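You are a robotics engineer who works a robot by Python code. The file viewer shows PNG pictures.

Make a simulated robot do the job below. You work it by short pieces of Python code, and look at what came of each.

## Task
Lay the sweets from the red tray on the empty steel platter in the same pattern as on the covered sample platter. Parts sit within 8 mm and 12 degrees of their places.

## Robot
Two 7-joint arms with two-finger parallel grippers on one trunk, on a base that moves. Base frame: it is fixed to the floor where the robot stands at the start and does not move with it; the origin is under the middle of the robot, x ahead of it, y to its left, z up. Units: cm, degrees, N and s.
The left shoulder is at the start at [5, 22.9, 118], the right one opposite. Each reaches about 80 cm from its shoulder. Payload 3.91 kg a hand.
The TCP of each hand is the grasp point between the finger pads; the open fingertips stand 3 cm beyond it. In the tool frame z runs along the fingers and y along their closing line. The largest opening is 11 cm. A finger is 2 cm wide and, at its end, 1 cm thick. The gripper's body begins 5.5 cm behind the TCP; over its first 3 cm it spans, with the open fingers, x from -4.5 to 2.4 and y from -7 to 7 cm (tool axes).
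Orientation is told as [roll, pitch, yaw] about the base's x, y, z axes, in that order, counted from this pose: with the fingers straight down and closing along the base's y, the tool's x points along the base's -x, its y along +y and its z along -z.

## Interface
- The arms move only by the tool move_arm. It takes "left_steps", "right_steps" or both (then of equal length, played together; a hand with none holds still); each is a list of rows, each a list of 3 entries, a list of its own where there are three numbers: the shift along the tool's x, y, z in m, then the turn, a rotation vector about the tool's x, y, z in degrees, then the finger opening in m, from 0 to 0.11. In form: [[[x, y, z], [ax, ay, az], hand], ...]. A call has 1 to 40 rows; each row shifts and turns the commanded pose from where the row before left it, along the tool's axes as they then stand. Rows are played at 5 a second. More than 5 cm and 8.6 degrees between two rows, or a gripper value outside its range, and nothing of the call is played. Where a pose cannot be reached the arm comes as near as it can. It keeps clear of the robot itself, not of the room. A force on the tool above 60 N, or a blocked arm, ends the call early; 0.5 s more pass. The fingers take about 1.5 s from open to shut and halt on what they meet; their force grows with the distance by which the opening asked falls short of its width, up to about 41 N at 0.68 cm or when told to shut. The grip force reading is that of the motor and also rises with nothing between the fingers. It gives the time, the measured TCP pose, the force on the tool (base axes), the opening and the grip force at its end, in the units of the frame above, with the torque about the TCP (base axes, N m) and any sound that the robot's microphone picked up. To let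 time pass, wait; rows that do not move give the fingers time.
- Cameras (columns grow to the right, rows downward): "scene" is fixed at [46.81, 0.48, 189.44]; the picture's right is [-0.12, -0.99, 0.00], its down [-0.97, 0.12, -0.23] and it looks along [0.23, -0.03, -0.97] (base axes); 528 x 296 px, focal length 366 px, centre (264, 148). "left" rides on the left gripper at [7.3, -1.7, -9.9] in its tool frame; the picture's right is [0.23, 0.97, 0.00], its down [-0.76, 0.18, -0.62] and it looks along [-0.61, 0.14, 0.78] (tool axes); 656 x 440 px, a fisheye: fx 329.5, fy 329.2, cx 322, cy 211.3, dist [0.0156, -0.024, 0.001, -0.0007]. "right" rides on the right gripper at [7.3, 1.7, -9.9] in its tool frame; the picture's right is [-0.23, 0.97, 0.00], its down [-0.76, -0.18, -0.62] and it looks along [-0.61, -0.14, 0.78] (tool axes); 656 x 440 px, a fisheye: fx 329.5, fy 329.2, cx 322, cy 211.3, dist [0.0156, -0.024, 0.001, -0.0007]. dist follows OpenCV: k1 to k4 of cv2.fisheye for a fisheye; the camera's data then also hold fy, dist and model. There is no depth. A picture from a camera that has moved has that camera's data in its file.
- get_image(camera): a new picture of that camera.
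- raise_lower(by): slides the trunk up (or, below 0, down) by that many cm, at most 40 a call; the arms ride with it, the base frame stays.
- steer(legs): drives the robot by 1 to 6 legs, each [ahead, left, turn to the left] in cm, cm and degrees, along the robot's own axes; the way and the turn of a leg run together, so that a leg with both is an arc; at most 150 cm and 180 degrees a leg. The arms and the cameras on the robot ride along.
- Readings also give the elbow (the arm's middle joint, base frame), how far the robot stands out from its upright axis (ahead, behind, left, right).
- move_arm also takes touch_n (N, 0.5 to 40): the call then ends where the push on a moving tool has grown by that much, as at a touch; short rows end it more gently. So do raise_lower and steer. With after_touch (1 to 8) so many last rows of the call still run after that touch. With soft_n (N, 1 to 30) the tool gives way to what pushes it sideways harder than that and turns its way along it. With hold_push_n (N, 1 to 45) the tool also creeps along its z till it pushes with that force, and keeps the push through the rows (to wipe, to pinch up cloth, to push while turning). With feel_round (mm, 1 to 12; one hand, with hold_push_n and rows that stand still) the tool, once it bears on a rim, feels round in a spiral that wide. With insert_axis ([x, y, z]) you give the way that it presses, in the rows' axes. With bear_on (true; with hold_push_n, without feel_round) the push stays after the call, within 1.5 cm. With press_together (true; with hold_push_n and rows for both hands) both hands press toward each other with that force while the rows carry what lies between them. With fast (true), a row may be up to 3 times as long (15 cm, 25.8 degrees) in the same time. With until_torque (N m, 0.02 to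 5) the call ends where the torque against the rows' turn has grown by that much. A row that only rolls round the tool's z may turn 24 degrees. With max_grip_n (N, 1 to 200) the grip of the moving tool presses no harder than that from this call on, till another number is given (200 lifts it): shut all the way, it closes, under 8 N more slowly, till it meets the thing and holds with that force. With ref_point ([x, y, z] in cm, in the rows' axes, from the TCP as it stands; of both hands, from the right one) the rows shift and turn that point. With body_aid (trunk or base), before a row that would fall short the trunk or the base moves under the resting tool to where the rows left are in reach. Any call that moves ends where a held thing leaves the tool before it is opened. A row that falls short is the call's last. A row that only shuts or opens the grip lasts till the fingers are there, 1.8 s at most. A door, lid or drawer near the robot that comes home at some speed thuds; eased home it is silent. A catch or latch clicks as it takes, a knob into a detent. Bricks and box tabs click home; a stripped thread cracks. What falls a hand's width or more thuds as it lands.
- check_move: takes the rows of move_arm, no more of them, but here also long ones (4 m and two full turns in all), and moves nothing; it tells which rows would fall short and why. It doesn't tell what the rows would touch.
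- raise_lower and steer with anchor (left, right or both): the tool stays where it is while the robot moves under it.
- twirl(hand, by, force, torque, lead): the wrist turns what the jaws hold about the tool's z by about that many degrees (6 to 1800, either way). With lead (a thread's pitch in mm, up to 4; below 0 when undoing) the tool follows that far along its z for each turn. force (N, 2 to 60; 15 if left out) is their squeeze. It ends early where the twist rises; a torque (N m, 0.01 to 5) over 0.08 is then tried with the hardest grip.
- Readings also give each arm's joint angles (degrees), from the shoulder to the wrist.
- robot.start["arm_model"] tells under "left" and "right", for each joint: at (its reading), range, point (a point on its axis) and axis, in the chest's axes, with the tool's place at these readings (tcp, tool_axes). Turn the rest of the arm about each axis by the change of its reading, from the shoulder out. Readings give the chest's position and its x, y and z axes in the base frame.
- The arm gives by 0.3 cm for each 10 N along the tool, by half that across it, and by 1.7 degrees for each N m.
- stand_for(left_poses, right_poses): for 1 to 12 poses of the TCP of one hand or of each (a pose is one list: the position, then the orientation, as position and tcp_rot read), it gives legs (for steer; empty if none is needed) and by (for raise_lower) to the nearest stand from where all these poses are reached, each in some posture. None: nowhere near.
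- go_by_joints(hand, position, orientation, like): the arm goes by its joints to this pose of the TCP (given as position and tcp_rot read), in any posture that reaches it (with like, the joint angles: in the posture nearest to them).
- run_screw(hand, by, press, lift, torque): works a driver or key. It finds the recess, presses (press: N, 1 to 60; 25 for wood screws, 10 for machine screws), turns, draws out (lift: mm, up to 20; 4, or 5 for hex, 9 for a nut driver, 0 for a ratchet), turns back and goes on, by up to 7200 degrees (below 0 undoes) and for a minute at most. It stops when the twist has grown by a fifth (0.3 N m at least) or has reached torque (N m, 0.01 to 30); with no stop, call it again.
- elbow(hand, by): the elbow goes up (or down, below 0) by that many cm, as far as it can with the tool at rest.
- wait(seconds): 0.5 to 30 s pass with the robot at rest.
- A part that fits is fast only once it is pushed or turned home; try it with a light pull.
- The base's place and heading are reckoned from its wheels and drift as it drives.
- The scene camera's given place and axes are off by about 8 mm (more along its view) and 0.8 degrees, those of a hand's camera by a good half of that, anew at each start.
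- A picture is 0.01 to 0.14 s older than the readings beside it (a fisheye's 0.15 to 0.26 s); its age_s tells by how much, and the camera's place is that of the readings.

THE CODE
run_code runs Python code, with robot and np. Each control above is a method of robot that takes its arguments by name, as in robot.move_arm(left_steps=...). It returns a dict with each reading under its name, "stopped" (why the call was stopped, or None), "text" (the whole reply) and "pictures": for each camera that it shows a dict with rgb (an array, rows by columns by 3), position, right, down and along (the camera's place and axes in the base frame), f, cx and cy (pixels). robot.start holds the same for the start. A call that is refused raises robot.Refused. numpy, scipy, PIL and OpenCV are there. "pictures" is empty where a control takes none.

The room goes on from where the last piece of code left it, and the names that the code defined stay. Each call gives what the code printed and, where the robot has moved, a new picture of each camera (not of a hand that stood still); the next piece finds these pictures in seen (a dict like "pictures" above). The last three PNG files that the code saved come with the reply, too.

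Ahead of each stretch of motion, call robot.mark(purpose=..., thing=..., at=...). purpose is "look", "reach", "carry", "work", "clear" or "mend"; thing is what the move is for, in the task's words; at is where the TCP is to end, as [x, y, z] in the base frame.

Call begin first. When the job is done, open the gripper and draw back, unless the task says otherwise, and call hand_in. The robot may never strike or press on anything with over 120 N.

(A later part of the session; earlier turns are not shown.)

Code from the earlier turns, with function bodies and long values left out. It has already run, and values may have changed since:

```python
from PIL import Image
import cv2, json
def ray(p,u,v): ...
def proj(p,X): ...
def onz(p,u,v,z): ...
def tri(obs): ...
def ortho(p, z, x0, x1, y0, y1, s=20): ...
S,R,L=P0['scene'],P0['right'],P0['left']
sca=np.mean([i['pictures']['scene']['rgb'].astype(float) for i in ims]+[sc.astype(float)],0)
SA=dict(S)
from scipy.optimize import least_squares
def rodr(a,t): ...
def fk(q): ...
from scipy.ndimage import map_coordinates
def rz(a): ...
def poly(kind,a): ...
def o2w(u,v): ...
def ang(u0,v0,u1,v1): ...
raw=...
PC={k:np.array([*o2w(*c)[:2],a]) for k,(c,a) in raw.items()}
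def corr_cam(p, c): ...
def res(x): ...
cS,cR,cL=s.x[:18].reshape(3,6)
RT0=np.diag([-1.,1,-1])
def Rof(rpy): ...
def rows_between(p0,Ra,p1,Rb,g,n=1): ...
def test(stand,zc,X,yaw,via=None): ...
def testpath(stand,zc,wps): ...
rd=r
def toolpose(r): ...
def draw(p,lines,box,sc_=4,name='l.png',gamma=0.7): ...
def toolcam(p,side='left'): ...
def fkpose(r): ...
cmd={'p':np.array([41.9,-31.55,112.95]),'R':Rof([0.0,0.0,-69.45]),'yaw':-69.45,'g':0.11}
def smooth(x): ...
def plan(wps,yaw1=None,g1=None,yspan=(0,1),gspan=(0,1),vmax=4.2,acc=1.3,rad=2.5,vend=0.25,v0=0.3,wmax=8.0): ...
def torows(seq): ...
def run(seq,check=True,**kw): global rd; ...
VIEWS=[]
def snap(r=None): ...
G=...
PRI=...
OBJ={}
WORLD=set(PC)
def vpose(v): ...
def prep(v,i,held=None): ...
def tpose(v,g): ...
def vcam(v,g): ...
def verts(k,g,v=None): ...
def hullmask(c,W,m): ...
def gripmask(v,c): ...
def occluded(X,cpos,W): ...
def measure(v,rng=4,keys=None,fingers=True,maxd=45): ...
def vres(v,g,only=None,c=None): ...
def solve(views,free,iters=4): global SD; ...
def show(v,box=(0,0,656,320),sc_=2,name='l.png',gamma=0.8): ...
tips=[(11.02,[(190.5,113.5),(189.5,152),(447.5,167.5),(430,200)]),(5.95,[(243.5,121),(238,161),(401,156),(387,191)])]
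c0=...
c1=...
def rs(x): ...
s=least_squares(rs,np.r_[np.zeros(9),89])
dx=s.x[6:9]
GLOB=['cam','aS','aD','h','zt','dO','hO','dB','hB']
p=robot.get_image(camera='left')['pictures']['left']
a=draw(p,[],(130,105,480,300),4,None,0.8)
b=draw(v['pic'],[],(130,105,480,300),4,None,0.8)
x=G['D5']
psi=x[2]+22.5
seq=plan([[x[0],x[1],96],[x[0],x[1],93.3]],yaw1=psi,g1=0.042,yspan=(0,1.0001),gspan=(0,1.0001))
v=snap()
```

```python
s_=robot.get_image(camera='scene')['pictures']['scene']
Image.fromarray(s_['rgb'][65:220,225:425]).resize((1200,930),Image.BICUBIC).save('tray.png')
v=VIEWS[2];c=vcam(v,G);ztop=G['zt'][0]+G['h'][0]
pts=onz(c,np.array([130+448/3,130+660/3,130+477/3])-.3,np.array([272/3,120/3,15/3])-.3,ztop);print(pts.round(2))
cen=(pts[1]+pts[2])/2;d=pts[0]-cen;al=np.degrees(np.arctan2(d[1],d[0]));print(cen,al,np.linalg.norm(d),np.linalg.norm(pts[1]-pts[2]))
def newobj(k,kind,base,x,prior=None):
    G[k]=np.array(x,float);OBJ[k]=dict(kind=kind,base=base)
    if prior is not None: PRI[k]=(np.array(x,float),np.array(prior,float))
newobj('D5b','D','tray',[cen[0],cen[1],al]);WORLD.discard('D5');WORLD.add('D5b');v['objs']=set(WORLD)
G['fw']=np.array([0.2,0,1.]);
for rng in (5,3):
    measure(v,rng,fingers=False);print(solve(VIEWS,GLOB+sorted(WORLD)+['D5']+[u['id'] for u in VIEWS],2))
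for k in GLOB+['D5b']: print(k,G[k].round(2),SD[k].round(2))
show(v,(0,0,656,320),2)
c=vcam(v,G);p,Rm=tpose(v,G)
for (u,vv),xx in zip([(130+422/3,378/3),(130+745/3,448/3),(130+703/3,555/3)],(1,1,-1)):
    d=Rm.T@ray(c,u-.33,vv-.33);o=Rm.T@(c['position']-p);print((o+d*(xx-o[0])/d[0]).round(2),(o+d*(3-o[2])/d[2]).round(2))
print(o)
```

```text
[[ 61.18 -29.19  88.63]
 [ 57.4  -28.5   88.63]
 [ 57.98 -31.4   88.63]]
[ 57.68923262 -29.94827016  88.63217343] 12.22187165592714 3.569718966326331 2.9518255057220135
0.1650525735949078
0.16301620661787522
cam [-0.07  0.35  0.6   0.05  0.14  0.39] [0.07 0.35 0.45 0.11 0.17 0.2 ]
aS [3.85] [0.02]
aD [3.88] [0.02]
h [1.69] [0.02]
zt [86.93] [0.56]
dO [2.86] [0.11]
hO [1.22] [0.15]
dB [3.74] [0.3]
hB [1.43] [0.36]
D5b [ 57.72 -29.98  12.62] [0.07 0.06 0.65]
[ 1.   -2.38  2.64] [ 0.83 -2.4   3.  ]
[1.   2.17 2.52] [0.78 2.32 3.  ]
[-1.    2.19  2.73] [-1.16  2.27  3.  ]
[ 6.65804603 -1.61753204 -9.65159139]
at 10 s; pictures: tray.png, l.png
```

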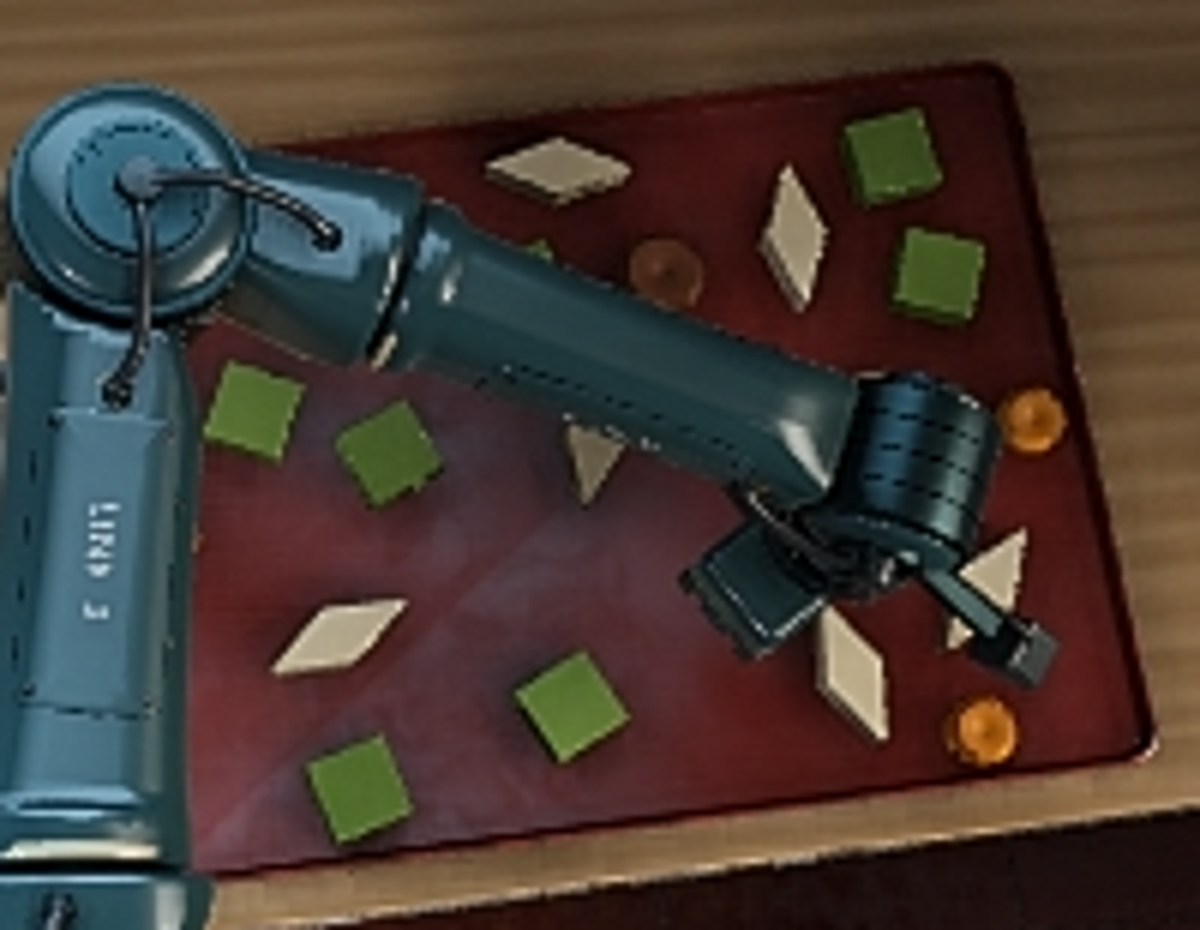

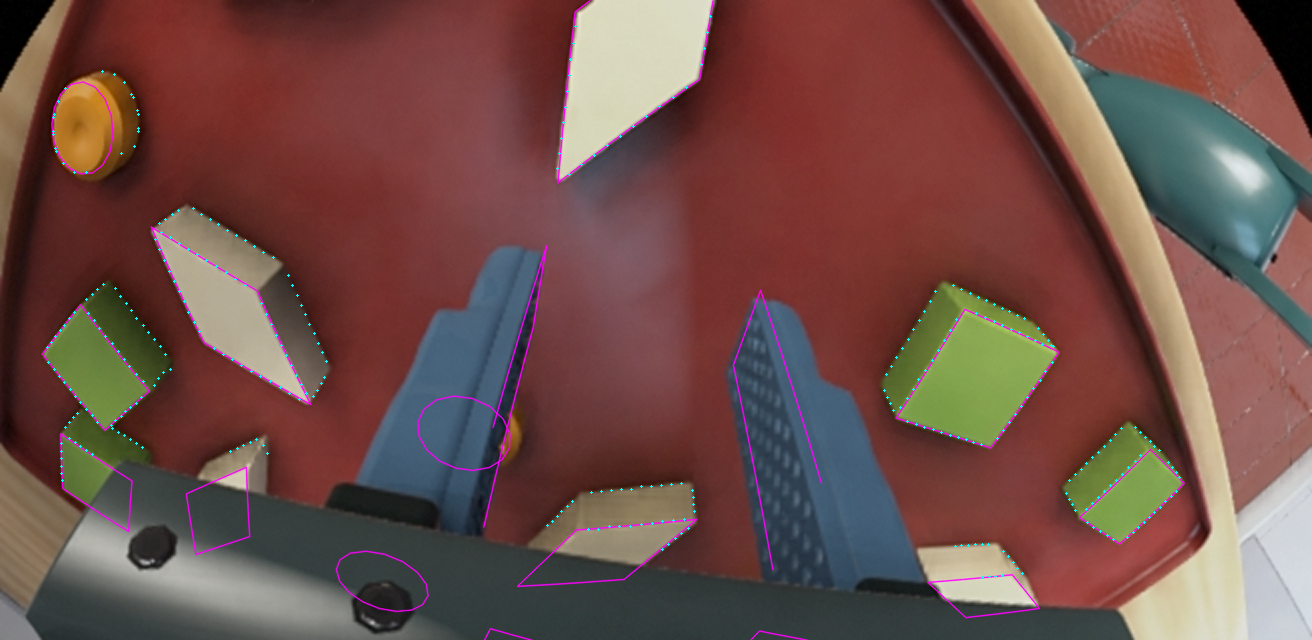

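```python
# pin the camera's depth with the fingertips (picked corners in the views where the fingers had settled)
TIP=[(VIEWS[0],[('F-',1,190.5,113.5),('F-',2,189.5,152),('F+',1,447.5,167.5),('F+',2,430,200)]),(VIEWS[2],[('F-',1,270.3,125.7),('F+',1,378,149),('F+',2,364,184.7)])]
def tipres(g):
    return np.concatenate([proj(vcam(v,g),verts(f,g,v)[i])-[a,b] for v,l in TIP for f,i,a,b in l])/0.8
PRI['fw']=(np.array([0.1,0,0.97]),np.array([.15,.01,.05]))
_solve_src=None
def solve(views,free,iters=4):
    free=list(dict.fromkeys(free));idx={};n=0
    for k in free: idx[k]=slice(n,n+len(G[k]));n+=len(G[k])
    for it in range(iters):
        H=np.zeros((n,n));b=np.zeros(n);allr=[]
        for v in views:
            if not v['obs']: continue
            c=vcam(v,G);r0=vres(v,G,c=c);ks=list(r0);r=np.concatenate([r0[k] for k in ks]);of=dict(zip(ks,np.cumsum([0]+[len(r0[k]) for k in ks])))
            J=np.zeros((len(r),n))
            for k in free:
                if k in OBJ and k not in r0: continue
                if k=='fw' or (k[0]=='v' and k!=v['id']): continue
                for a in range(len(G[k])):
                    g=dict(G);g[k]=G[k].copy();g[k][a]+=1e-3
                    if k in OBJ: J[of[k]:of[k]+len(r0[k]),idx[k].start+a]=(vres(v,g,k,c)[k]-r0[k])/1e-3
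                    else:
                        r1=vres(v,g);J[:,idx[k].start+a]=(np.concatenate([r1[q] for q in ks])-r)/1e-3
            w=1/(1+(r/1.0)**2)*0.3;H+=J.T@(J*w[:,None]);b+=J.T@(w*r);allr.append(r)
        if 'cam' in free:
            r=tipres(G);J=np.zeros((len(r),n))
            for k in ('cam','fw','fs'):
                if k in free:
                    for a in range(len(G[k])):
                        g=dict(G);g[k]=G[k].copy();g[k][a]+=1e-3;J[:,idx[k].start+a]=(tipres(g)-r)/1e-3
            H+=J.T@J;b+=J.T@r
        for k in free:
            if k in PRI: m,s=PRI[k]
            else: m,s=G[k],np.array([.5,.5,5.])
            s=np.ones(len(G[k]))*s;H[idx[k],idx[k]]+=np.diag(1/s**2);b[idx[k]]+=(G[k]-m)/s**2
        d=-np.linalg.solve(H,b)
        for k in free: G[k]=G[k]+d[idx[k]]
    C=np.sqrt(np.diag(np.linalg.inv(H)));global SD
    SD={k:C[idx[k]] for k in free}
    return round(float(np.median(np.abs(np.concatenate(allr)))*0.6),3)
GLOB=['cam','fw','aS','aD','h','zt','zp','dO','hO','dB','hB']
def bundle(it=2,views=None):
    views=views or VIEWS
    ks=sorted({k for v in views for k in v['obs']})
    e=solve(views,GLOB+ks+[u['id'] for u in views],it)
    print('bundle',e,{k:G[k].round(2).tolist() for k in GLOB})
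bundle(3);print(SD['zt'],tipres(G).round(1),G['D5b'])
x=G['D5b'];psi=x[2]+22.5;zg=G['zt'][0]+3+0.55
seq=plan([[x[0],x[1],93.0],[x[0],x[1],zg]],yaw1=psi,yspan=(0,0.999),rad=1.2,vmax=2.5)
robot.mark(purpose='reach',thing='white diamond sweet',at=[x[0],x[1],zg])
run(seq);v=snap();prep(v,3);measure(v,4,fingers=False);bundle();print(G['D5b'],G['v3'])
show(v,(180,30,480,280),4)
```

```text
bundle 0.164 {'cam': [-0.01, 0.12, 1.01, 0.04, 0.38, 0.0], 'fw': [0.14, -0.0, 0.94], 'aS': [3.84], 'aD': [3.87], 'h': [1.69], 'zt': [86.53], 'zp': [87.1], 'dO': [2.86], 'hO': [1.22], 'dB': [3.73], 'hB': [1.43]}
[0.10189976] [ 0.1 -0.9 -0.3  0.3 -0.4 -0.9  0.8 -0.6  0.2  0.8 -0.4  0.2  0.3  0.7] [ 57.74982749 -29.89107704  13.09579573]
rows 7 t 12.0 cmd [ 57.75 -29.89  90.08] 35.6 | read [57.75, -29.91, 90.15] [0.0, -0.2, 35.6] fk [ 57.66 -30.01  90.17] | w 4.25 f 0.1 F [0.6, -1.2, -0.4] chest z 117.83
bundle 0.179 {'cam': [-0.02, 0.11, 1.03, 0.03, 0.43, -0.03], 'fw': [0.13, -0.0, 0.94], 'aS': [3.84], 'aD': [3.87], 'h': [1.69], 'zt': [86.5], 'zp': [87.1], 'dO': [2.81], 'hO': [1.3], 'dB': [3.73], 'hB': [1.43]}
[ 57.78374877 -29.89893852  13.02053718] [-0.03301305  0.0226155  -0.0074811   0.00867061  0.0236361   0.01690483]
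at 12 s; pictures: scene, left, l.png
```

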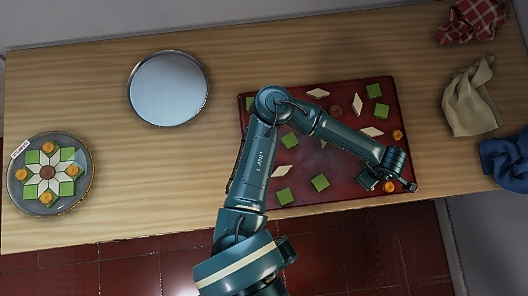

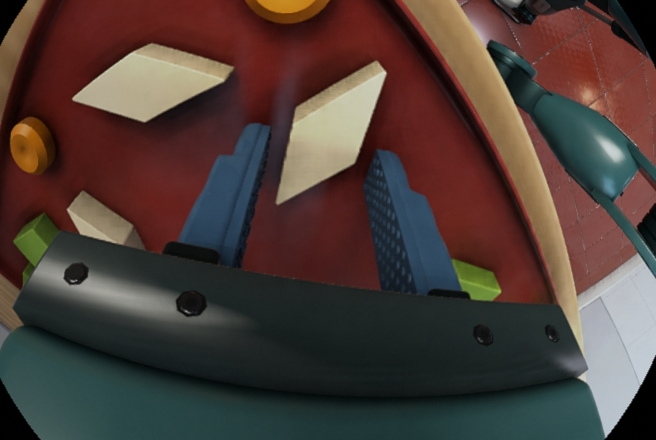

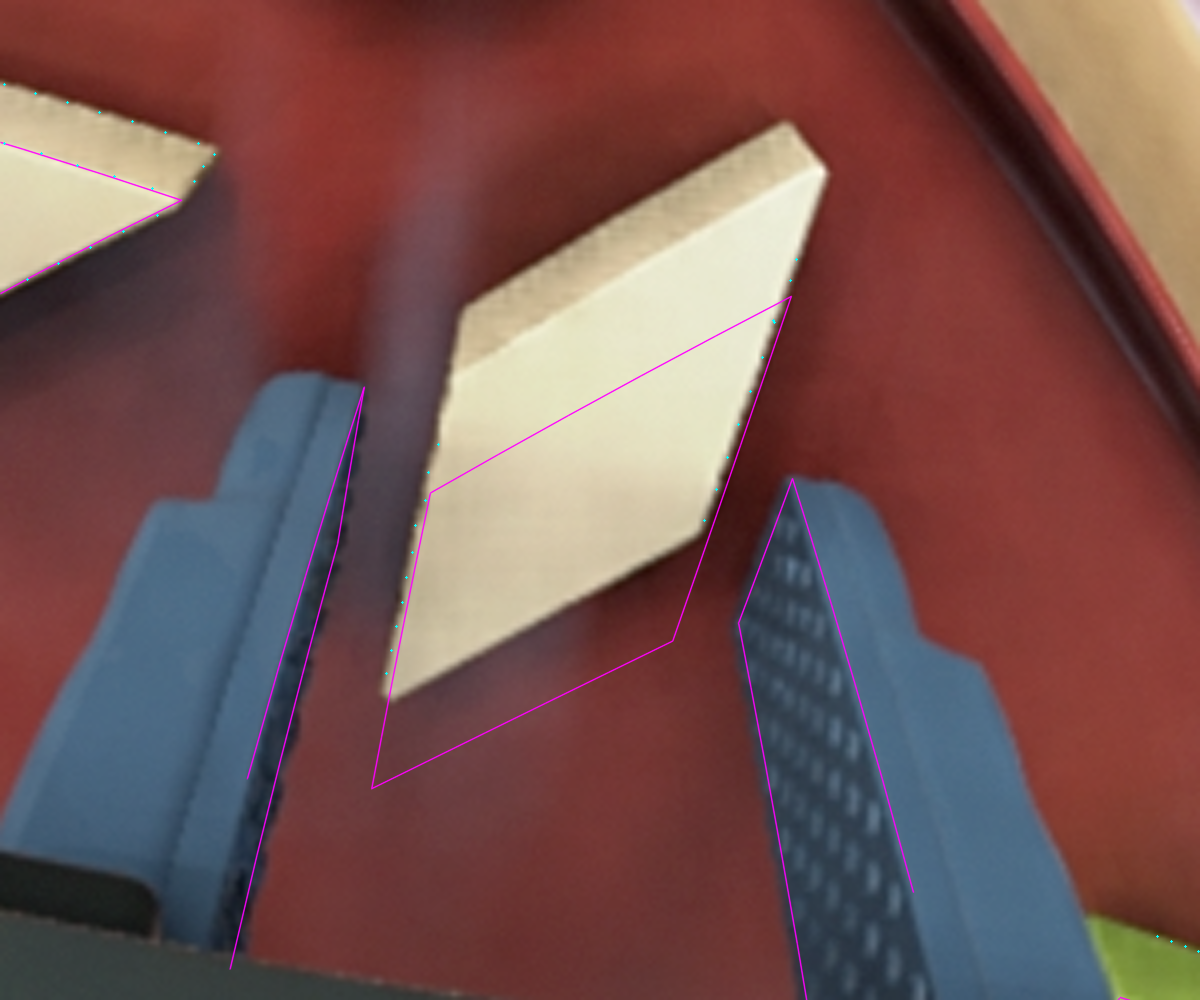

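```python
v=VIEWS[3]
p=robot.get_image(camera='left')['pictures']['left']
print(np.abs(cv2.GaussianBlur(p['rgb'].astype(np.float32),(0,0),1)-cv2.GaussianBlur(v['pic']['rgb'].astype(np.float32),(0,0),1))[50:220,260:400].mean())
c=vcam(v,G);ztop=G['zt'][0]+G['h'][0]
pts=onz(c,180+np.array([390,453,827,703])/4-.4,30+np.array([703,374,170,535])/4-.4,ztop);cen=pts.mean(0);d=pts[0]-pts[2];print(cen,np.degrees(np.arctan2(d[1],d[0])))
newobj('D5c','D','tray',[cen[0],cen[1],np.degrees(np.arctan2(d[1],d[0]))]);WORLD.discard('D5b');WORLD.add('D5c');v['objs']=set(WORLD)
VIEWS[2]['obs'].pop('D5b',None)
for rng in (4,2.5): measure(v,rng,fingers=False);bundle()
print(G['D5c'],G['v3'])
s_=robot.get_image(camera='scene')['pictures']['scene']
show(v,(0,0,656,320),2)
```

```text
9.42061
[ 56.77840503 -30.64942458  88.18725077] 13.451763990835342
bundle 0.181 {'cam': [-0.02, 0.11, 1.03, 0.03, 0.43, -0.02], 'fw': [0.13, -0.0, 0.94], 'aS': [3.84], 'aD': [3.86], 'h': [1.69], 'zt': [86.51], 'zp': [87.1], 'dO': [2.8], 'hO': [1.31], 'dB': [3.73], 'hB': [1.43]}
bundle 0.177 {'cam': [-0.02, 0.11, 1.03, 0.03, 0.42, -0.02], 'fw': [0.13, -0.0, 0.94], 'aS': [3.84], 'aD': [3.86], 'h': [1.69], 'zt': [86.51], 'zp': [87.1], 'dO': [2.79], 'hO': [1.31], 'dB': [3.73], 'hB': [1.42]}
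[ 56.78226238 -30.70374986  13.3777496 ] [-0.02686924  0.01539665 -0.01288649  0.01475976  0.02775367  0.02937945]
at 12 s; pictures: l.png
```

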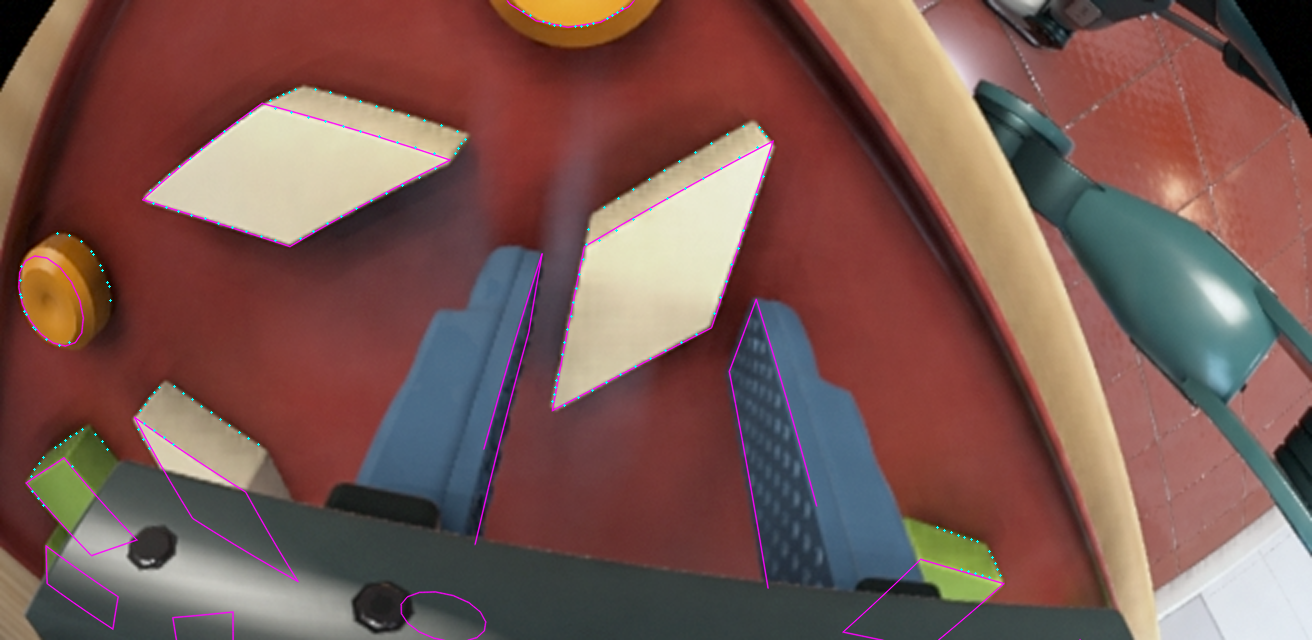

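```python
vt=dict(pic=p,r=rd,cmd=dict(cmd),w=4.25);prep(vt,99);G['v99']=G['v3'].copy();old=G['D5c'].copy();measure(vt,5,fingers=False);solve([vt],['D5c'],3);print(G['D5c']-old)
assert np.abs(G['D5c']-old)[:2].max()<0.15
x=G['D5c'];psi=x[2]+22.5;zg=G['zt'][0]+3+0.55
seq=plan([[x[0],x[1],zg]],yaw1=psi,vmax=1.0)
seq+=[(seq[-1][0],psi,0.0)]
robot.mark(purpose='reach',thing='white diamond sweet',at=[x[0],x[1],zg])
run(seq,max_grip_n=6);print(rd['text'])
v=snap();prep(v,len(VIEWS)-1);measure(v,4,fingers=False);show(v,(180,30,480,280),4)
```

```text
[ 0.00218614 -0.00099297  0.01449044]
rows 3 t 14.1 cmd [ 56.78 -30.7   90.06] 35.9 | read [56.64, -30.81, 90.21] [-0.1, -0.1, 36.1] fk [ 56.65 -30.88  90.19] | w 2.66 f 8.2 F [-0.5, -0.5, -0.2] chest z 117.83
clock: 14.1
left_position: [56.64, -30.81, 90.21]
left_tcp_rot: [-0.1, -0.1, 36.1]
left_ft_force: [-0.5, -0.5, -0.2]
left_torque: [0.0, -0.04, -0.01]
left_grip_width: 2.66
left_finger_force: 8.2
left_joint angles: [86.0, 50.7, -100.6, 103.4, -95.9, 77.3, -20.8]
left_elbow: [70.75, -5.39, 115.96]
right_position: [10.78, -37.57, 114.99]
right_tcp_rot: [0.0, -0.1, -69.5]
right_ft_force: [0.3, 0.2, -0.1]
right_torque: [0.01, -0.04, 0.0]
right_grip_width: 11.01
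right_finger_force: 0.1
right_joint angles: [95.2, 53.5, -62.8, 119.1, -70.6, 115.4, -109.3]
right_elbow: [-16.13, -36.17, 120.42]
left joints allow a turn about the tool's z of: [150.0, -190.0]
trunk travel left (down, up): [-40.0, 10.3]
robot x, y, heading: [19.04, 3.12, -69.4]
stands out: [51.1, 29.5, 52.3, 53.6]
chest position: [18.98, 3.14, 117.83]
chest axes: [[0.351, -0.9364, 0.0], [0.9364, 0.351, 0.0], [0.0, 0.0, 1.0]]
at 14 s; pictures: scene, left, l.png
```

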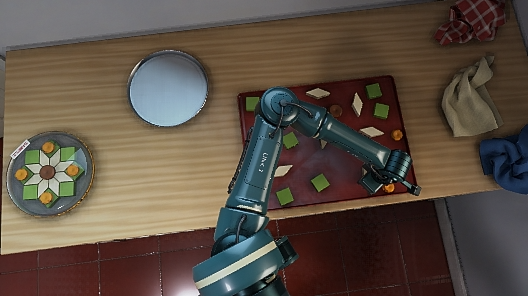

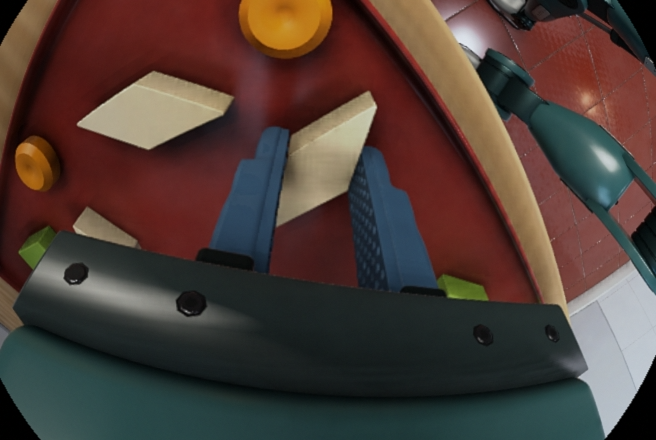

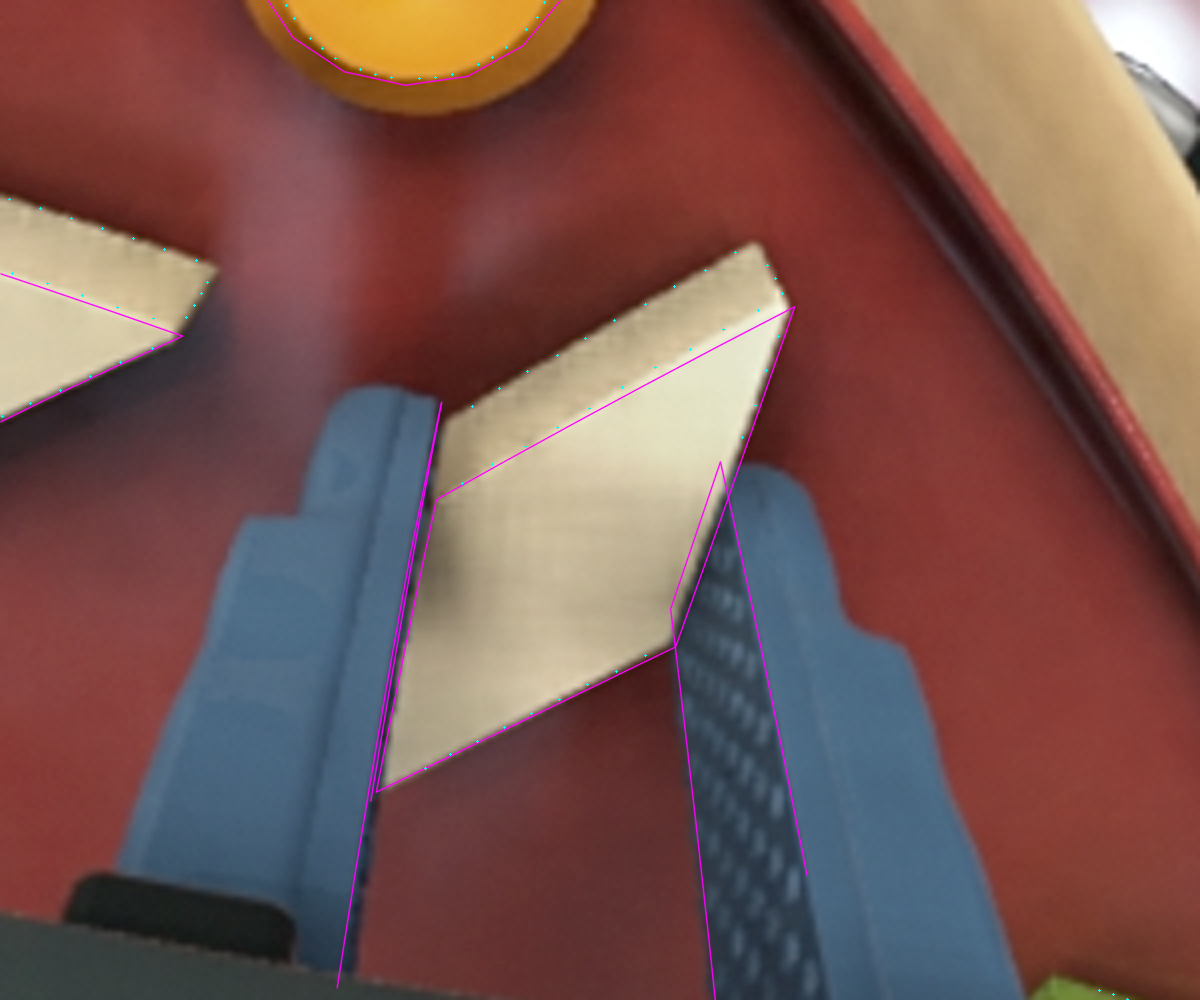

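```python
def sync(v=None):
    if v is not None: p,Rm=tpose(v,G)
    else: p,Rm=vpose(dict(r=rd))
    M=Rm@RT0;y=np.degrees(np.arctan2(M[1,0],M[0,0]));y+=360*np.round((cmd['yaw']-y)/360)
    cmd.update(p=p.copy(),R=Rm,yaw=float(y))
def take(k,v):
    """the world object k becomes the held one"""
    p,Rm=tpose(v,G);o=OBJ[k];kind=o['kind'];W=verts(k,G);n=len(W)//2;M=Rm@RT0
    c=M.T@(W[:n].mean(0)-p);y=np.degrees(np.arctan2(M[1,0],M[0,0]));th=G[k][2]-y
    if kind=='S': th=90*np.round(th/90)
    elif kind=='D': th=(th+90)%180-90;th=22.5*np.sign(th)
    else: th=0
    hk='H'+k;newobj(hk,kind,'hand',[c[0],0,th,c[2]+3,0,0],[.3,.08,1.5,.1,1,1]);WORLD.discard(k);return hk
v['obs'].pop('D5c',None);bundle(1);sync(v);held=take('D5c',v);print(G[held])
p=cmd['p']
seq=plan([[p[0],p[1],95.5],[94.5,24.4,98]],yaw1=43.5,yspan=(1,2),rad=3.5)
robot.mark(purpose='carry',thing='white diamond sweet',at=[94.5,24.4,90.3])
run(seq);print(rd['left_elbow'],rd['left_joint angles']);v=snap();prep(v,len(VIEWS)-1,held);measure(v,4,fingers=False);solve([v],[held,v['id']]);print(G[held],G[v['id']])
show(v)
```

```text
bundle 0.193 {'cam': [-0.03, 0.11, 1.04, 0.03, 0.44, -0.02], 'fw': [0.13, -0.0, 0.94], 'aS': [3.84], 'aD': [3.86], 'h': [1.69], 'zt': [86.5], 'zp': [87.1], 'dO': [2.79], 'hO': [1.31], 'dB': [3.73], 'hB': [1.42]}
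[  0.16509427   0.         -22.5          1.01295931   0.
   0.        ]
rows 21 t 18.7 cmd [94.5 24.4 98. ] 43.5 | read [94.71, 24.16, 97.82] [0.4, 0.1, 43.0] fk [94.79 24.2  97.92] | w 2.66 f 8.2 F [0.5, 0.6, -0.3] chest z 117.8
[64.81, 27.68, 117.29] [90.9, 115.9, -92.0, 56.8, -89.8, 89.0, -126.7]
[  0.19217468  -0.02465579 -21.34648993   1.01735915  -0.77034047
   0.33009262] [ 0.00000000e+00  1.18441508e-14  0.00000000e+00  1.88497929e-15
 -1.93190157e-13 -2.56666113e-14]
at 19 s; pictures: scene, left, l.png
```

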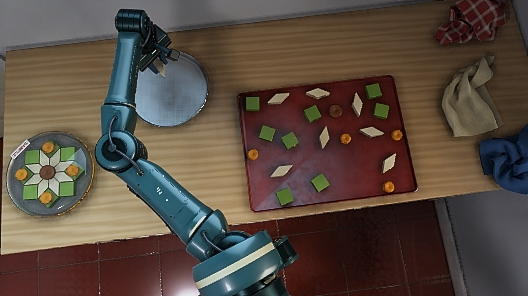

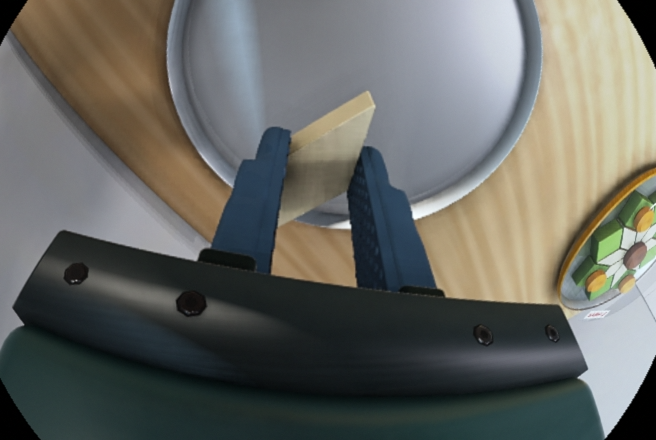

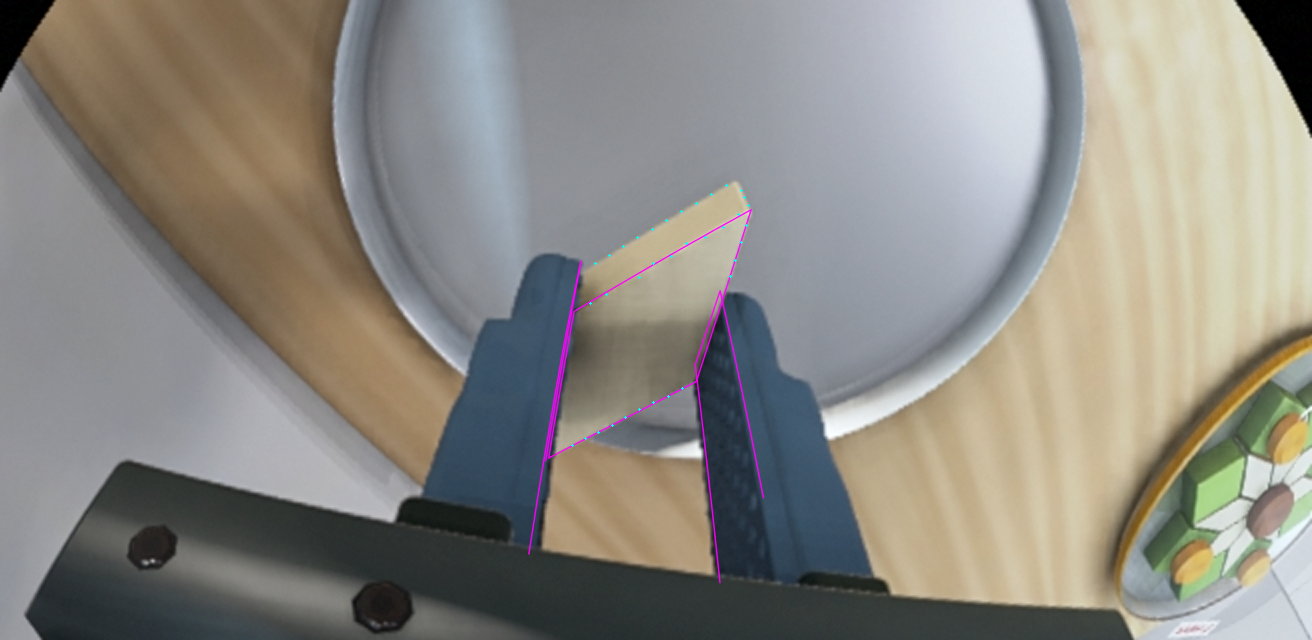

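```python
_vcam=vcam;_gripmask=gripmask
def vcam(v,g):
    return corr_cam(v['pic'],g[v['id']]) if v.get('scene') else _vcam(v,g)
def gripmask(v,c):
    return np.zeros((440,656),np.uint8) if v.get('scene') else _gripmask(v,c)
VS=dict(pic=SA,scene=True,id='vS',objs=set(PC),held=None,img=cv2.GaussianBlur(sca.astype(np.float32),(0,0),0.3))
def rs(x):
    c=corr_cam(SA,x);return np.r_[np.concatenate([(proj(c,[*G[k][:2],G['zt'][0]+G['h'][0]])-proj(S,o2w(*raw[k][0])))/.5 for k in PC if k[0] in 'SD' and k in SD or k in('S0','D0','D1')]),x/np.array([1,1,1.5,.8,.8,.8])]
s=least_squares(rs,cS);G['vS']=s.x;PRI['vS']=(np.zeros(6),np.array([1,1,1.5,.8,.8,.8]));print(s.x.round(2),np.abs(s.fun).mean())
for rng in (1.5,1.25):
    measure(VS,rng,fingers=False,maxd=200);bundle(2,VIEWS+[VS])
print(G['vS'].round(2),SD['vS'].round(2))
def circ_obs(v,cx,cy,Rr,z,rng,n=90,sign=None):
    c=vcam(v,G);t=np.arange(n)*2*np.pi/n;X=np.c_[cx+Rr*np.cos(t),cy+Rr*np.sin(t),np.full(n,z)];u=proj(c,X)
    X2=np.c_[cx+Rr*np.cos(t+.01),cy+Rr*np.sin(t+.01),np.full(n,z)];tg=proj(c,X2)-u;tg/=np.linalg.norm(tg,axis=1)[:,None];nr=np.c_[-tg[:,1],tg[:,0]]
    nr*=np.sign(((u-proj(c,[cx,cy,z]))*nr).sum(1))[:,None]
    gm=gripmask(v,c);H_,W_=v['img'].shape[:2];out=[]
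    if v.get('held'):
        hullmask(c,verts(v['held'],G,v),gm);gm=cv2.dilate(gm,np.ones((7,7),np.uint8))
    ss=np.arange(-rng,rng+.01,.25)
    for i in range(n):
        if not(4<u[i,0]<W_-4 and 4<u[i,1]<H_-4) or gm[int(u[i,1]),int(u[i,0])]: continue
        if not v.get('scene') and np.hypot(u[i,0]-322,u[i,1]-211)>345: continue
        pts=(u[i]+ss[:,None]*nr[i]).astype(np.float32);pr=cv2.remap(v['img'],pts[None,:,0],pts[None,:,1],cv2.INTER_CUBIC)[0]
        wood=(pr[:,0]-pr[:,2])/(pr.sum(1)+30);g=wood[4:]-wood[:-4];b=np.argmax(g)
        if g[b]>0.02: out.append([t[i],*(u[i]+ss[2+b]*nr[i]),*nr[i]])
    return np.array(out)
def circ_res(v,o,x):
    X=np.c_[x[0]+x[2]*np.cos(o[:,0]),x[1]+x[2]*np.sin(o[:,0]),np.full(len(o),x[3])];return ((proj(vcam(v,G),X)-o[:,1:3])*o[:,3:5]).sum(1)
v5=VIEWS[-1];c=vcam(v5,G);cs=vcam(VS,G)
pp=np.array([(350,0),(335,120),(362,245),(420,335),(650,457),(860,432),(1000,335),(1080,150),(1060,0)])/2
for z in (87.5,88,88.5):
    X=onz(c,pp[:,0],pp[:,1],z);s=least_squares(lambda x:np.hypot(X[:,0]-x[0],X[:,1]-x[1])-x[2],[91,23,12]);print(z,s.x.round(2),np.abs(s.fun).max().round(2),onz(cs,*proj(S,o2w(263,203)),z).round(2))
RIM=np.r_[s.x,88.5]
for rng in (6,3):
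    os_=[(v5,circ_obs(v5,*RIM,rng)),(VS,circ_obs(VS,*RIM,rng/1.5))]
    s=least_squares(lambda x:np.concatenate([circ_res(v,o,x) for v,o in os_]),RIM,loss='soft_l1',f_scale=.4);RIM=s.x;print(RIM.round(2),[(len(o),np.median(np.abs(circ_res(v,o,RIM))).round(2)) for v,o in os_])
t=np.linspace(0,2*np.pi,60);ring=np.c_[RIM[0]+RIM[2]*np.cos(t),RIM[1]+RIM[2]*np.sin(t),np.full(60,RIM[3])]
draw(c,[ring],(140,0,570,250),3,'l.png');draw(cs,[ring],(115,40,220,135),8,'r.png')
Image.fromarray(ortho(c,88.2,54,84,42,72,35)).save('sample.png')
```

```text
[ 0.18  0.5   0.55 -0.54  0.33 -0.9 ] 0.9049212449387838
bundle 0.192 {'cam': [-0.02, 0.11, 1.04, 0.03, 0.42, 0.01], 'fw': [0.13, -0.0, 0.94], 'aS': [3.83], 'aD': [3.86], 'h': [1.69], 'zt': [86.51], 'zp': [87.1], 'dO': [2.79], 'hO': [1.31], 'dB': [3.75], 'hB': [1.38]}
bundle 0.191 {'cam': [-0.02, 0.11, 1.04, 0.04, 0.41, -0.0], 'fw': [0.13, -0.0, 0.94], 'aS': [3.83], 'aD': [3.86], 'h': [1.7], 'zt': [86.51], 'zp': [87.1], 'dO': [2.79], 'hO': [1.31], 'dB': [3.75], 'hB': [1.4]}
[ 0.23  0.63 -0.83 -0.5   0.12 -0.31] [0.71 0.75 0.4  0.4  0.39 0.2 ]
87.5 [91.58 24.52 12.34] 0.15 [90.98 23.7  87.5 ]
88 [91.56 24.37 12.02] 0.15 [90.76 23.59 88.  ]
88.5 [91.55 24.22 11.71] 0.14 [90.54 23.47 88.5 ]
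[91.41 24.07 12.06 88.06] [(42, np.float64(0.36)), (74, np.float64(1.41))]
[91.4  24.11 12.21 87.83] [(42, np.float64(0.56)), (80, np.float64(1.1))]
at 19 s; pictures: l.png, r.png, sample.png
```

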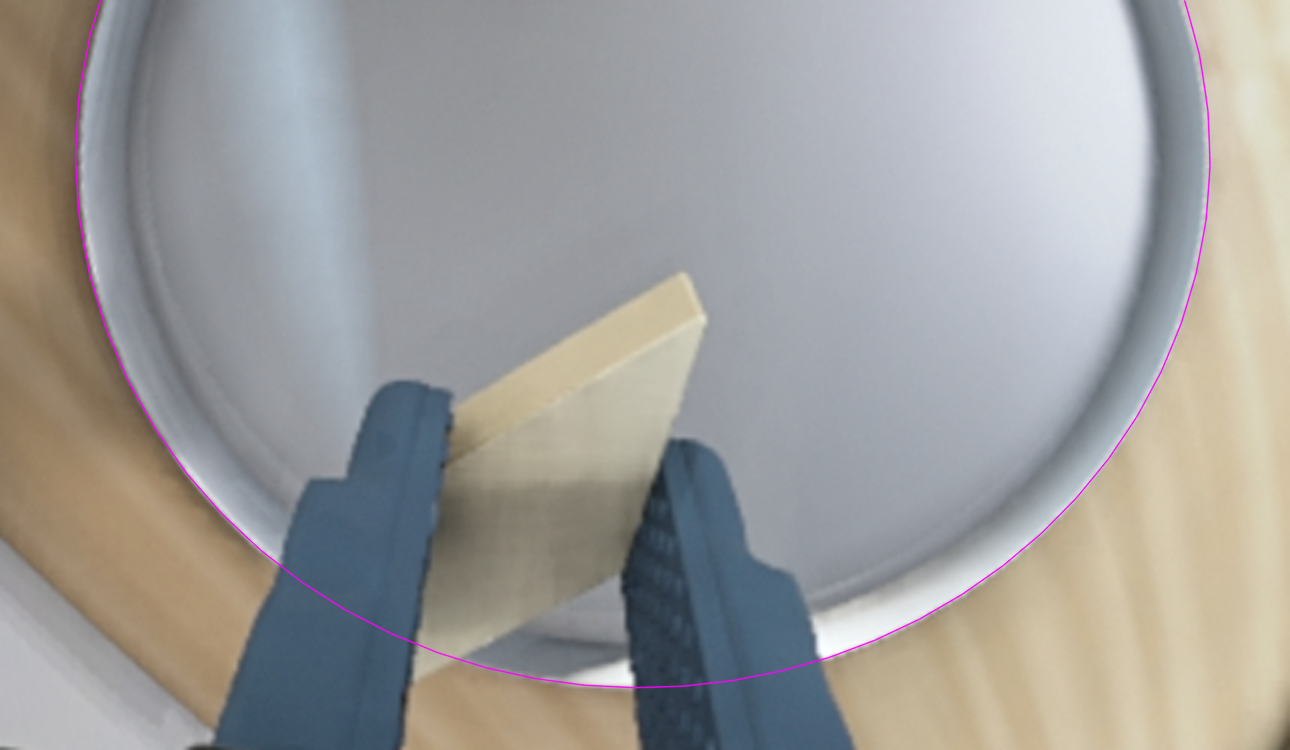

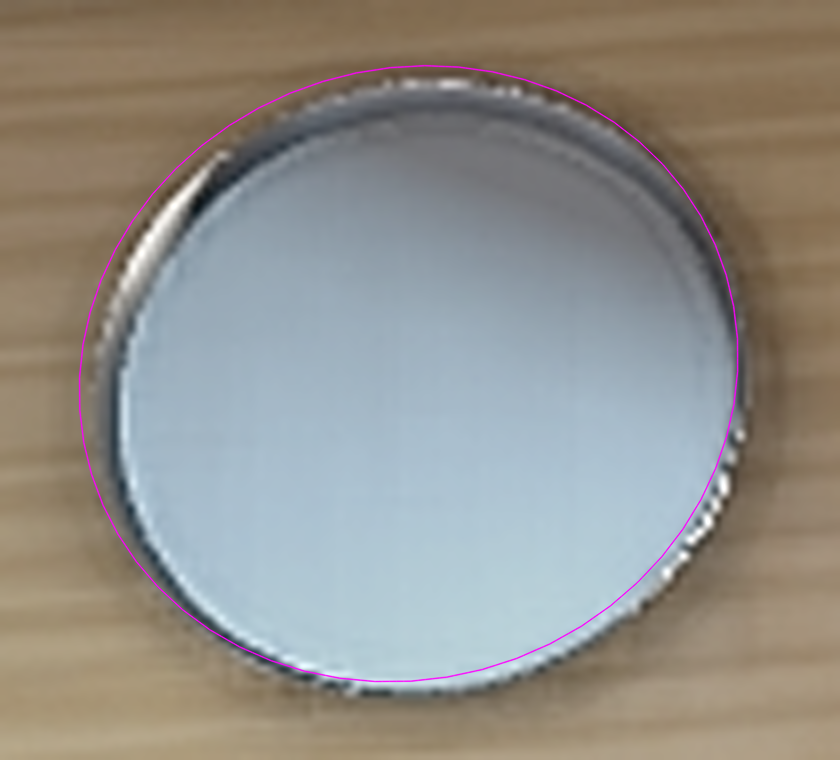

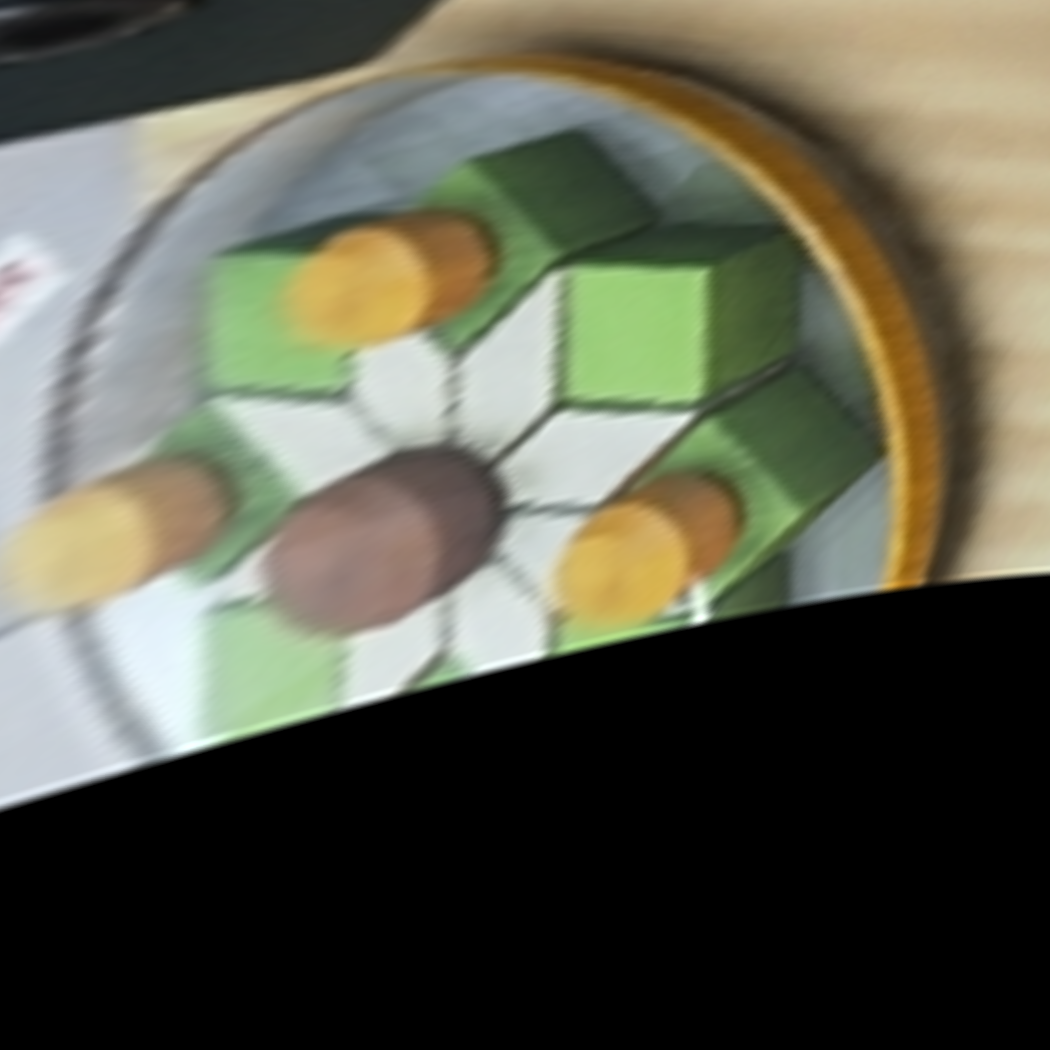

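```python
for rng in (3,2,1.5):
    measure(VS,rng,fingers=False,maxd=200);solve([VS],['vS'],4)
bundle(2,VIEWS+[VS]);print(G['vS'].round(2));cs=vcam(VS,G)
print('scene platter centre',onz(cs,*proj(S,o2w(263,203)),88).round(2))
show(VS,(225,65,425,220),6,'tray.png')
o5=circ_obs(v5,91.55,24.35,12.02,88,4,180)
for Rr in (11.9,12,12.1):
    s=least_squares(lambda x:circ_res(v5,o5,[x[0],x[1],Rr,x[2]]),[91.5,24.3,88],loss='soft_l1',f_scale=.4);print(Rr,s.x.round(2),np.median(np.abs(s.fun)).round(2))
# sample: render the pattern and match it to the rectified scene picture
ztop=88.2;c0_=onz(cs,*proj(S,[85-493/35,72-490/35,88.5]),ztop);print(c0_)
sca_=dict(cs);im=ortho(sca_,ztop,c0_[0]-13,c0_[0]+13,c0_[1]-13,c0_[1]+13,30).astype(float)
gl=im.mean(2);ridge=cv2.GaussianBlur(gl,(0,0),10)-cv2.GaussianBlur(gl,(0,0),2)
def pat(cx,cy,ph,rD,rS,a=3.8):
    out=[]
    for k in range(8):
        al=ph+22.5+45*k;out.append(poly('D',a)@rz(al)[:2,:2].T+[cx,cy]+rD*rz(al)[:2,0])
        al=ph+45*k;out.append(poly('S',a)@rz(al+45)[:2,:2].T+[cx,cy]+rS*rz(al)[:2,0])
    return out
topx=lambda P:np.stack([(13-P[...,1])*30-.5,(13-P[...,0])*30-.5],-1)
def score(x):
    cx,cy,ph,Aa=x;pts=[]
    for k in range(8):
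        e=lambda a:rz(ph+a)[:2,0]
        pts+=[e(45*k)*t for t in np.linspace(2.7,3.8,6)]
        if k%2==1:
            for sg in(1,-1): pts+=[e(45*k)*Aa+e(45*k+45*sg)*t for t in np.linspace(.4,3.3,12)]
    u=topx(np.array(pts)+[cx,cy]);return -map_coordinates(ridge,[u[:,1],u[:,0]],order=1).mean()
from scipy.optimize import minimize
s=minimize(score,[0,0,-1.5,4.15],method='Nelder-Mead',options=dict(initial_simplex=np.array([0,0,-1.5,4.15])+np.vstack([np.zeros(4),np.diag([.1,.1,1,.1])])));print(s.x,s.fun)
cx,cy,ph,Aa=s.x;o=im.clip(0,255).astype(np.uint8).copy()
for P in pat(cx,cy,ph,Aa*np.cos(np.pi/8),Aa*1.707): cv2.polylines(o,[np.round(topx(P)*16).astype(np.int32)],True,(255,0,255),1,cv2.LINE_AA,4)
cv2.circle(o,tuple(np.round(topx(np.array([cx,cy]))).astype(int).tolist()),360,(255,0,0),1)
Image.fromarray(o).resize((1170,1170),Image.BICUBIC).save('sample.png')
```

```text
bundle 0.183 {'cam': [-0.02, 0.11, 1.05, 0.04, 0.42, -0.0], 'fw': [0.13, -0.0, 0.94], 'aS': [3.83], 'aD': [3.86], 'h': [1.7], 'zt': [86.51], 'zp': [87.1], 'dO': [2.79], 'hO': [1.31], 'dB': [3.72], 'hB': [1.42]}
[-0.13  0.58 -1.54 -0.56  0.21 -0.07]
scene platter centre [90.99 23.86 88.  ]
Traceback (most recent call last):
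  File "code27", line 6, in <module>
    show(VS,(225,65,425,220),6,'tray.png')
    ~~~~^^^^^^^^^^^^^^^^^^^^^^^^^^^^^^^^^^
  File "code17", line 155, in show
    ls+=[verts('F+',G,v),verts('F-',G,v)]
         ~~~~~^^^^^^^^^^
  File "code17", line 28, in verts
    p,Rm=tpose(v,g);s=1 if k=='F+' else -1;y=s*(v['w']/2+g['fw'][0]);z=3+g['fw'][1];hw=g['fw'][2]
         ~~~~~^^^^^
  File "code17", line 20, in tpose
    d=g[v['id']];return v['p']+d[:3],Rot.from_rotvec(np.radians(d[3:])).as_matrix()@v['R']
                        ~^^^^^
KeyError: 'p'
at 19 s; pictures: none, as the robot has not moved
```

```python
draw(cs,[np.vstack([verts(k,G)[:len(verts(k,G))//2],verts(k,G)[:1]]) for k in PC],(225,65,425,220),6,'tray.png')
o5=circ_obs(v5,91.55,24.35,12.02,88,4,180)
for Rr in (11.9,12,12.1):
    s=least_squares(lambda x:circ_res(v5,o5,[x[0],x[1],Rr,x[2]]),[91.5,24.3,88],loss='soft_l1',f_scale=.4);print(Rr,s.x.round(2),np.median(np.abs(s.fun)).round(2))
ztop=88.2;c0_=onz(cs,*proj(S,[85-493/35,72-490/35,88.5]),ztop);print(c0_)
im=ortho(cs,ztop,c0_[0]-13,c0_[0]+13,c0_[1]-13,c0_[1]+13,30).astype(float)
gl=im.mean(2);ridge=cv2.GaussianBlur(gl,(0,0),10)-cv2.GaussianBlur(gl,(0,0),2)
def pat(cx,cy,ph,rD,rS,a=3.8):
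    out=[]
    for k in range(8):
        al=ph+22.5+45*k;out.append(poly('D',a)@rz(al)[:2,:2].T+[cx,cy]+rD*rz(al)[:2,0])
        al=ph+45*k;out.append(poly('S',a)@rz(al+45)[:2,:2].T+[cx,cy]+rS*rz(al)[:2,0])
    return out
topx=lambda P:np.stack([(13-P[...,1])*30-.5,(13-P[...,0])*30-.5],-1)
def score(x):
    cx,cy,ph,Aa=x;pts=[]
    for k in range(8):
        e=lambda a:rz(ph+a)[:2,0]
        pts+=[e(45*k)*t for t in np.linspace(2.7,3.8,6)]
        if k%2==1:
            for sg in(1,-1): pts+=[e(45*k)*Aa+e(45*k+45*sg)*t for t in np.linspace(.4,3.3,12)]
    u=topx(np.array(pts)+[cx,cy]);return -map_coordinates(ridge,[u[:,1],u[:,0]],order=1).mean()
from scipy.optimize import minimize
s=minimize(score,[0,0,-1.5,4.15],method='Nelder-Mead',options=dict(initial_simplex=np.array([0,0,-1.5,4.15])+np.vstack([np.zeros(4),np.diag([.1,.1,1,.1])])));print(s.x,s.fun)
cx,cy,ph,Aa=s.x;o=im.clip(0,255).astype(np.uint8).copy()
for P in pat(cx,cy,ph,Aa*np.cos(np.pi/8),Aa*1.707): cv2.polylines(o,[np.round(topx(P)*16).astype(np.int32)],True,(255,0,255),1,cv2.LINE_AA,4)
cv2.circle(o,tuple(np.round(topx(np.array([cx,cy]))).astype(int).tolist()),360,(255,0,0),1)
Image.fromarray(o).resize((1170,1170),Image.BICUBIC).save('sample.png')
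```

```text
11.9 [91.46 24.07 88.3 ] 0.18
12 [91.46 24.12 88.14] 0.18
12.1 [91.47 24.17 87.98] 0.18
[69.27548128 58.7063666  88.2       ]
[-0.03142916 -0.02216585 -2.01714312  4.26617385] -54.22852315125262
at 19 s; pictures: tray.png, sample.png
```

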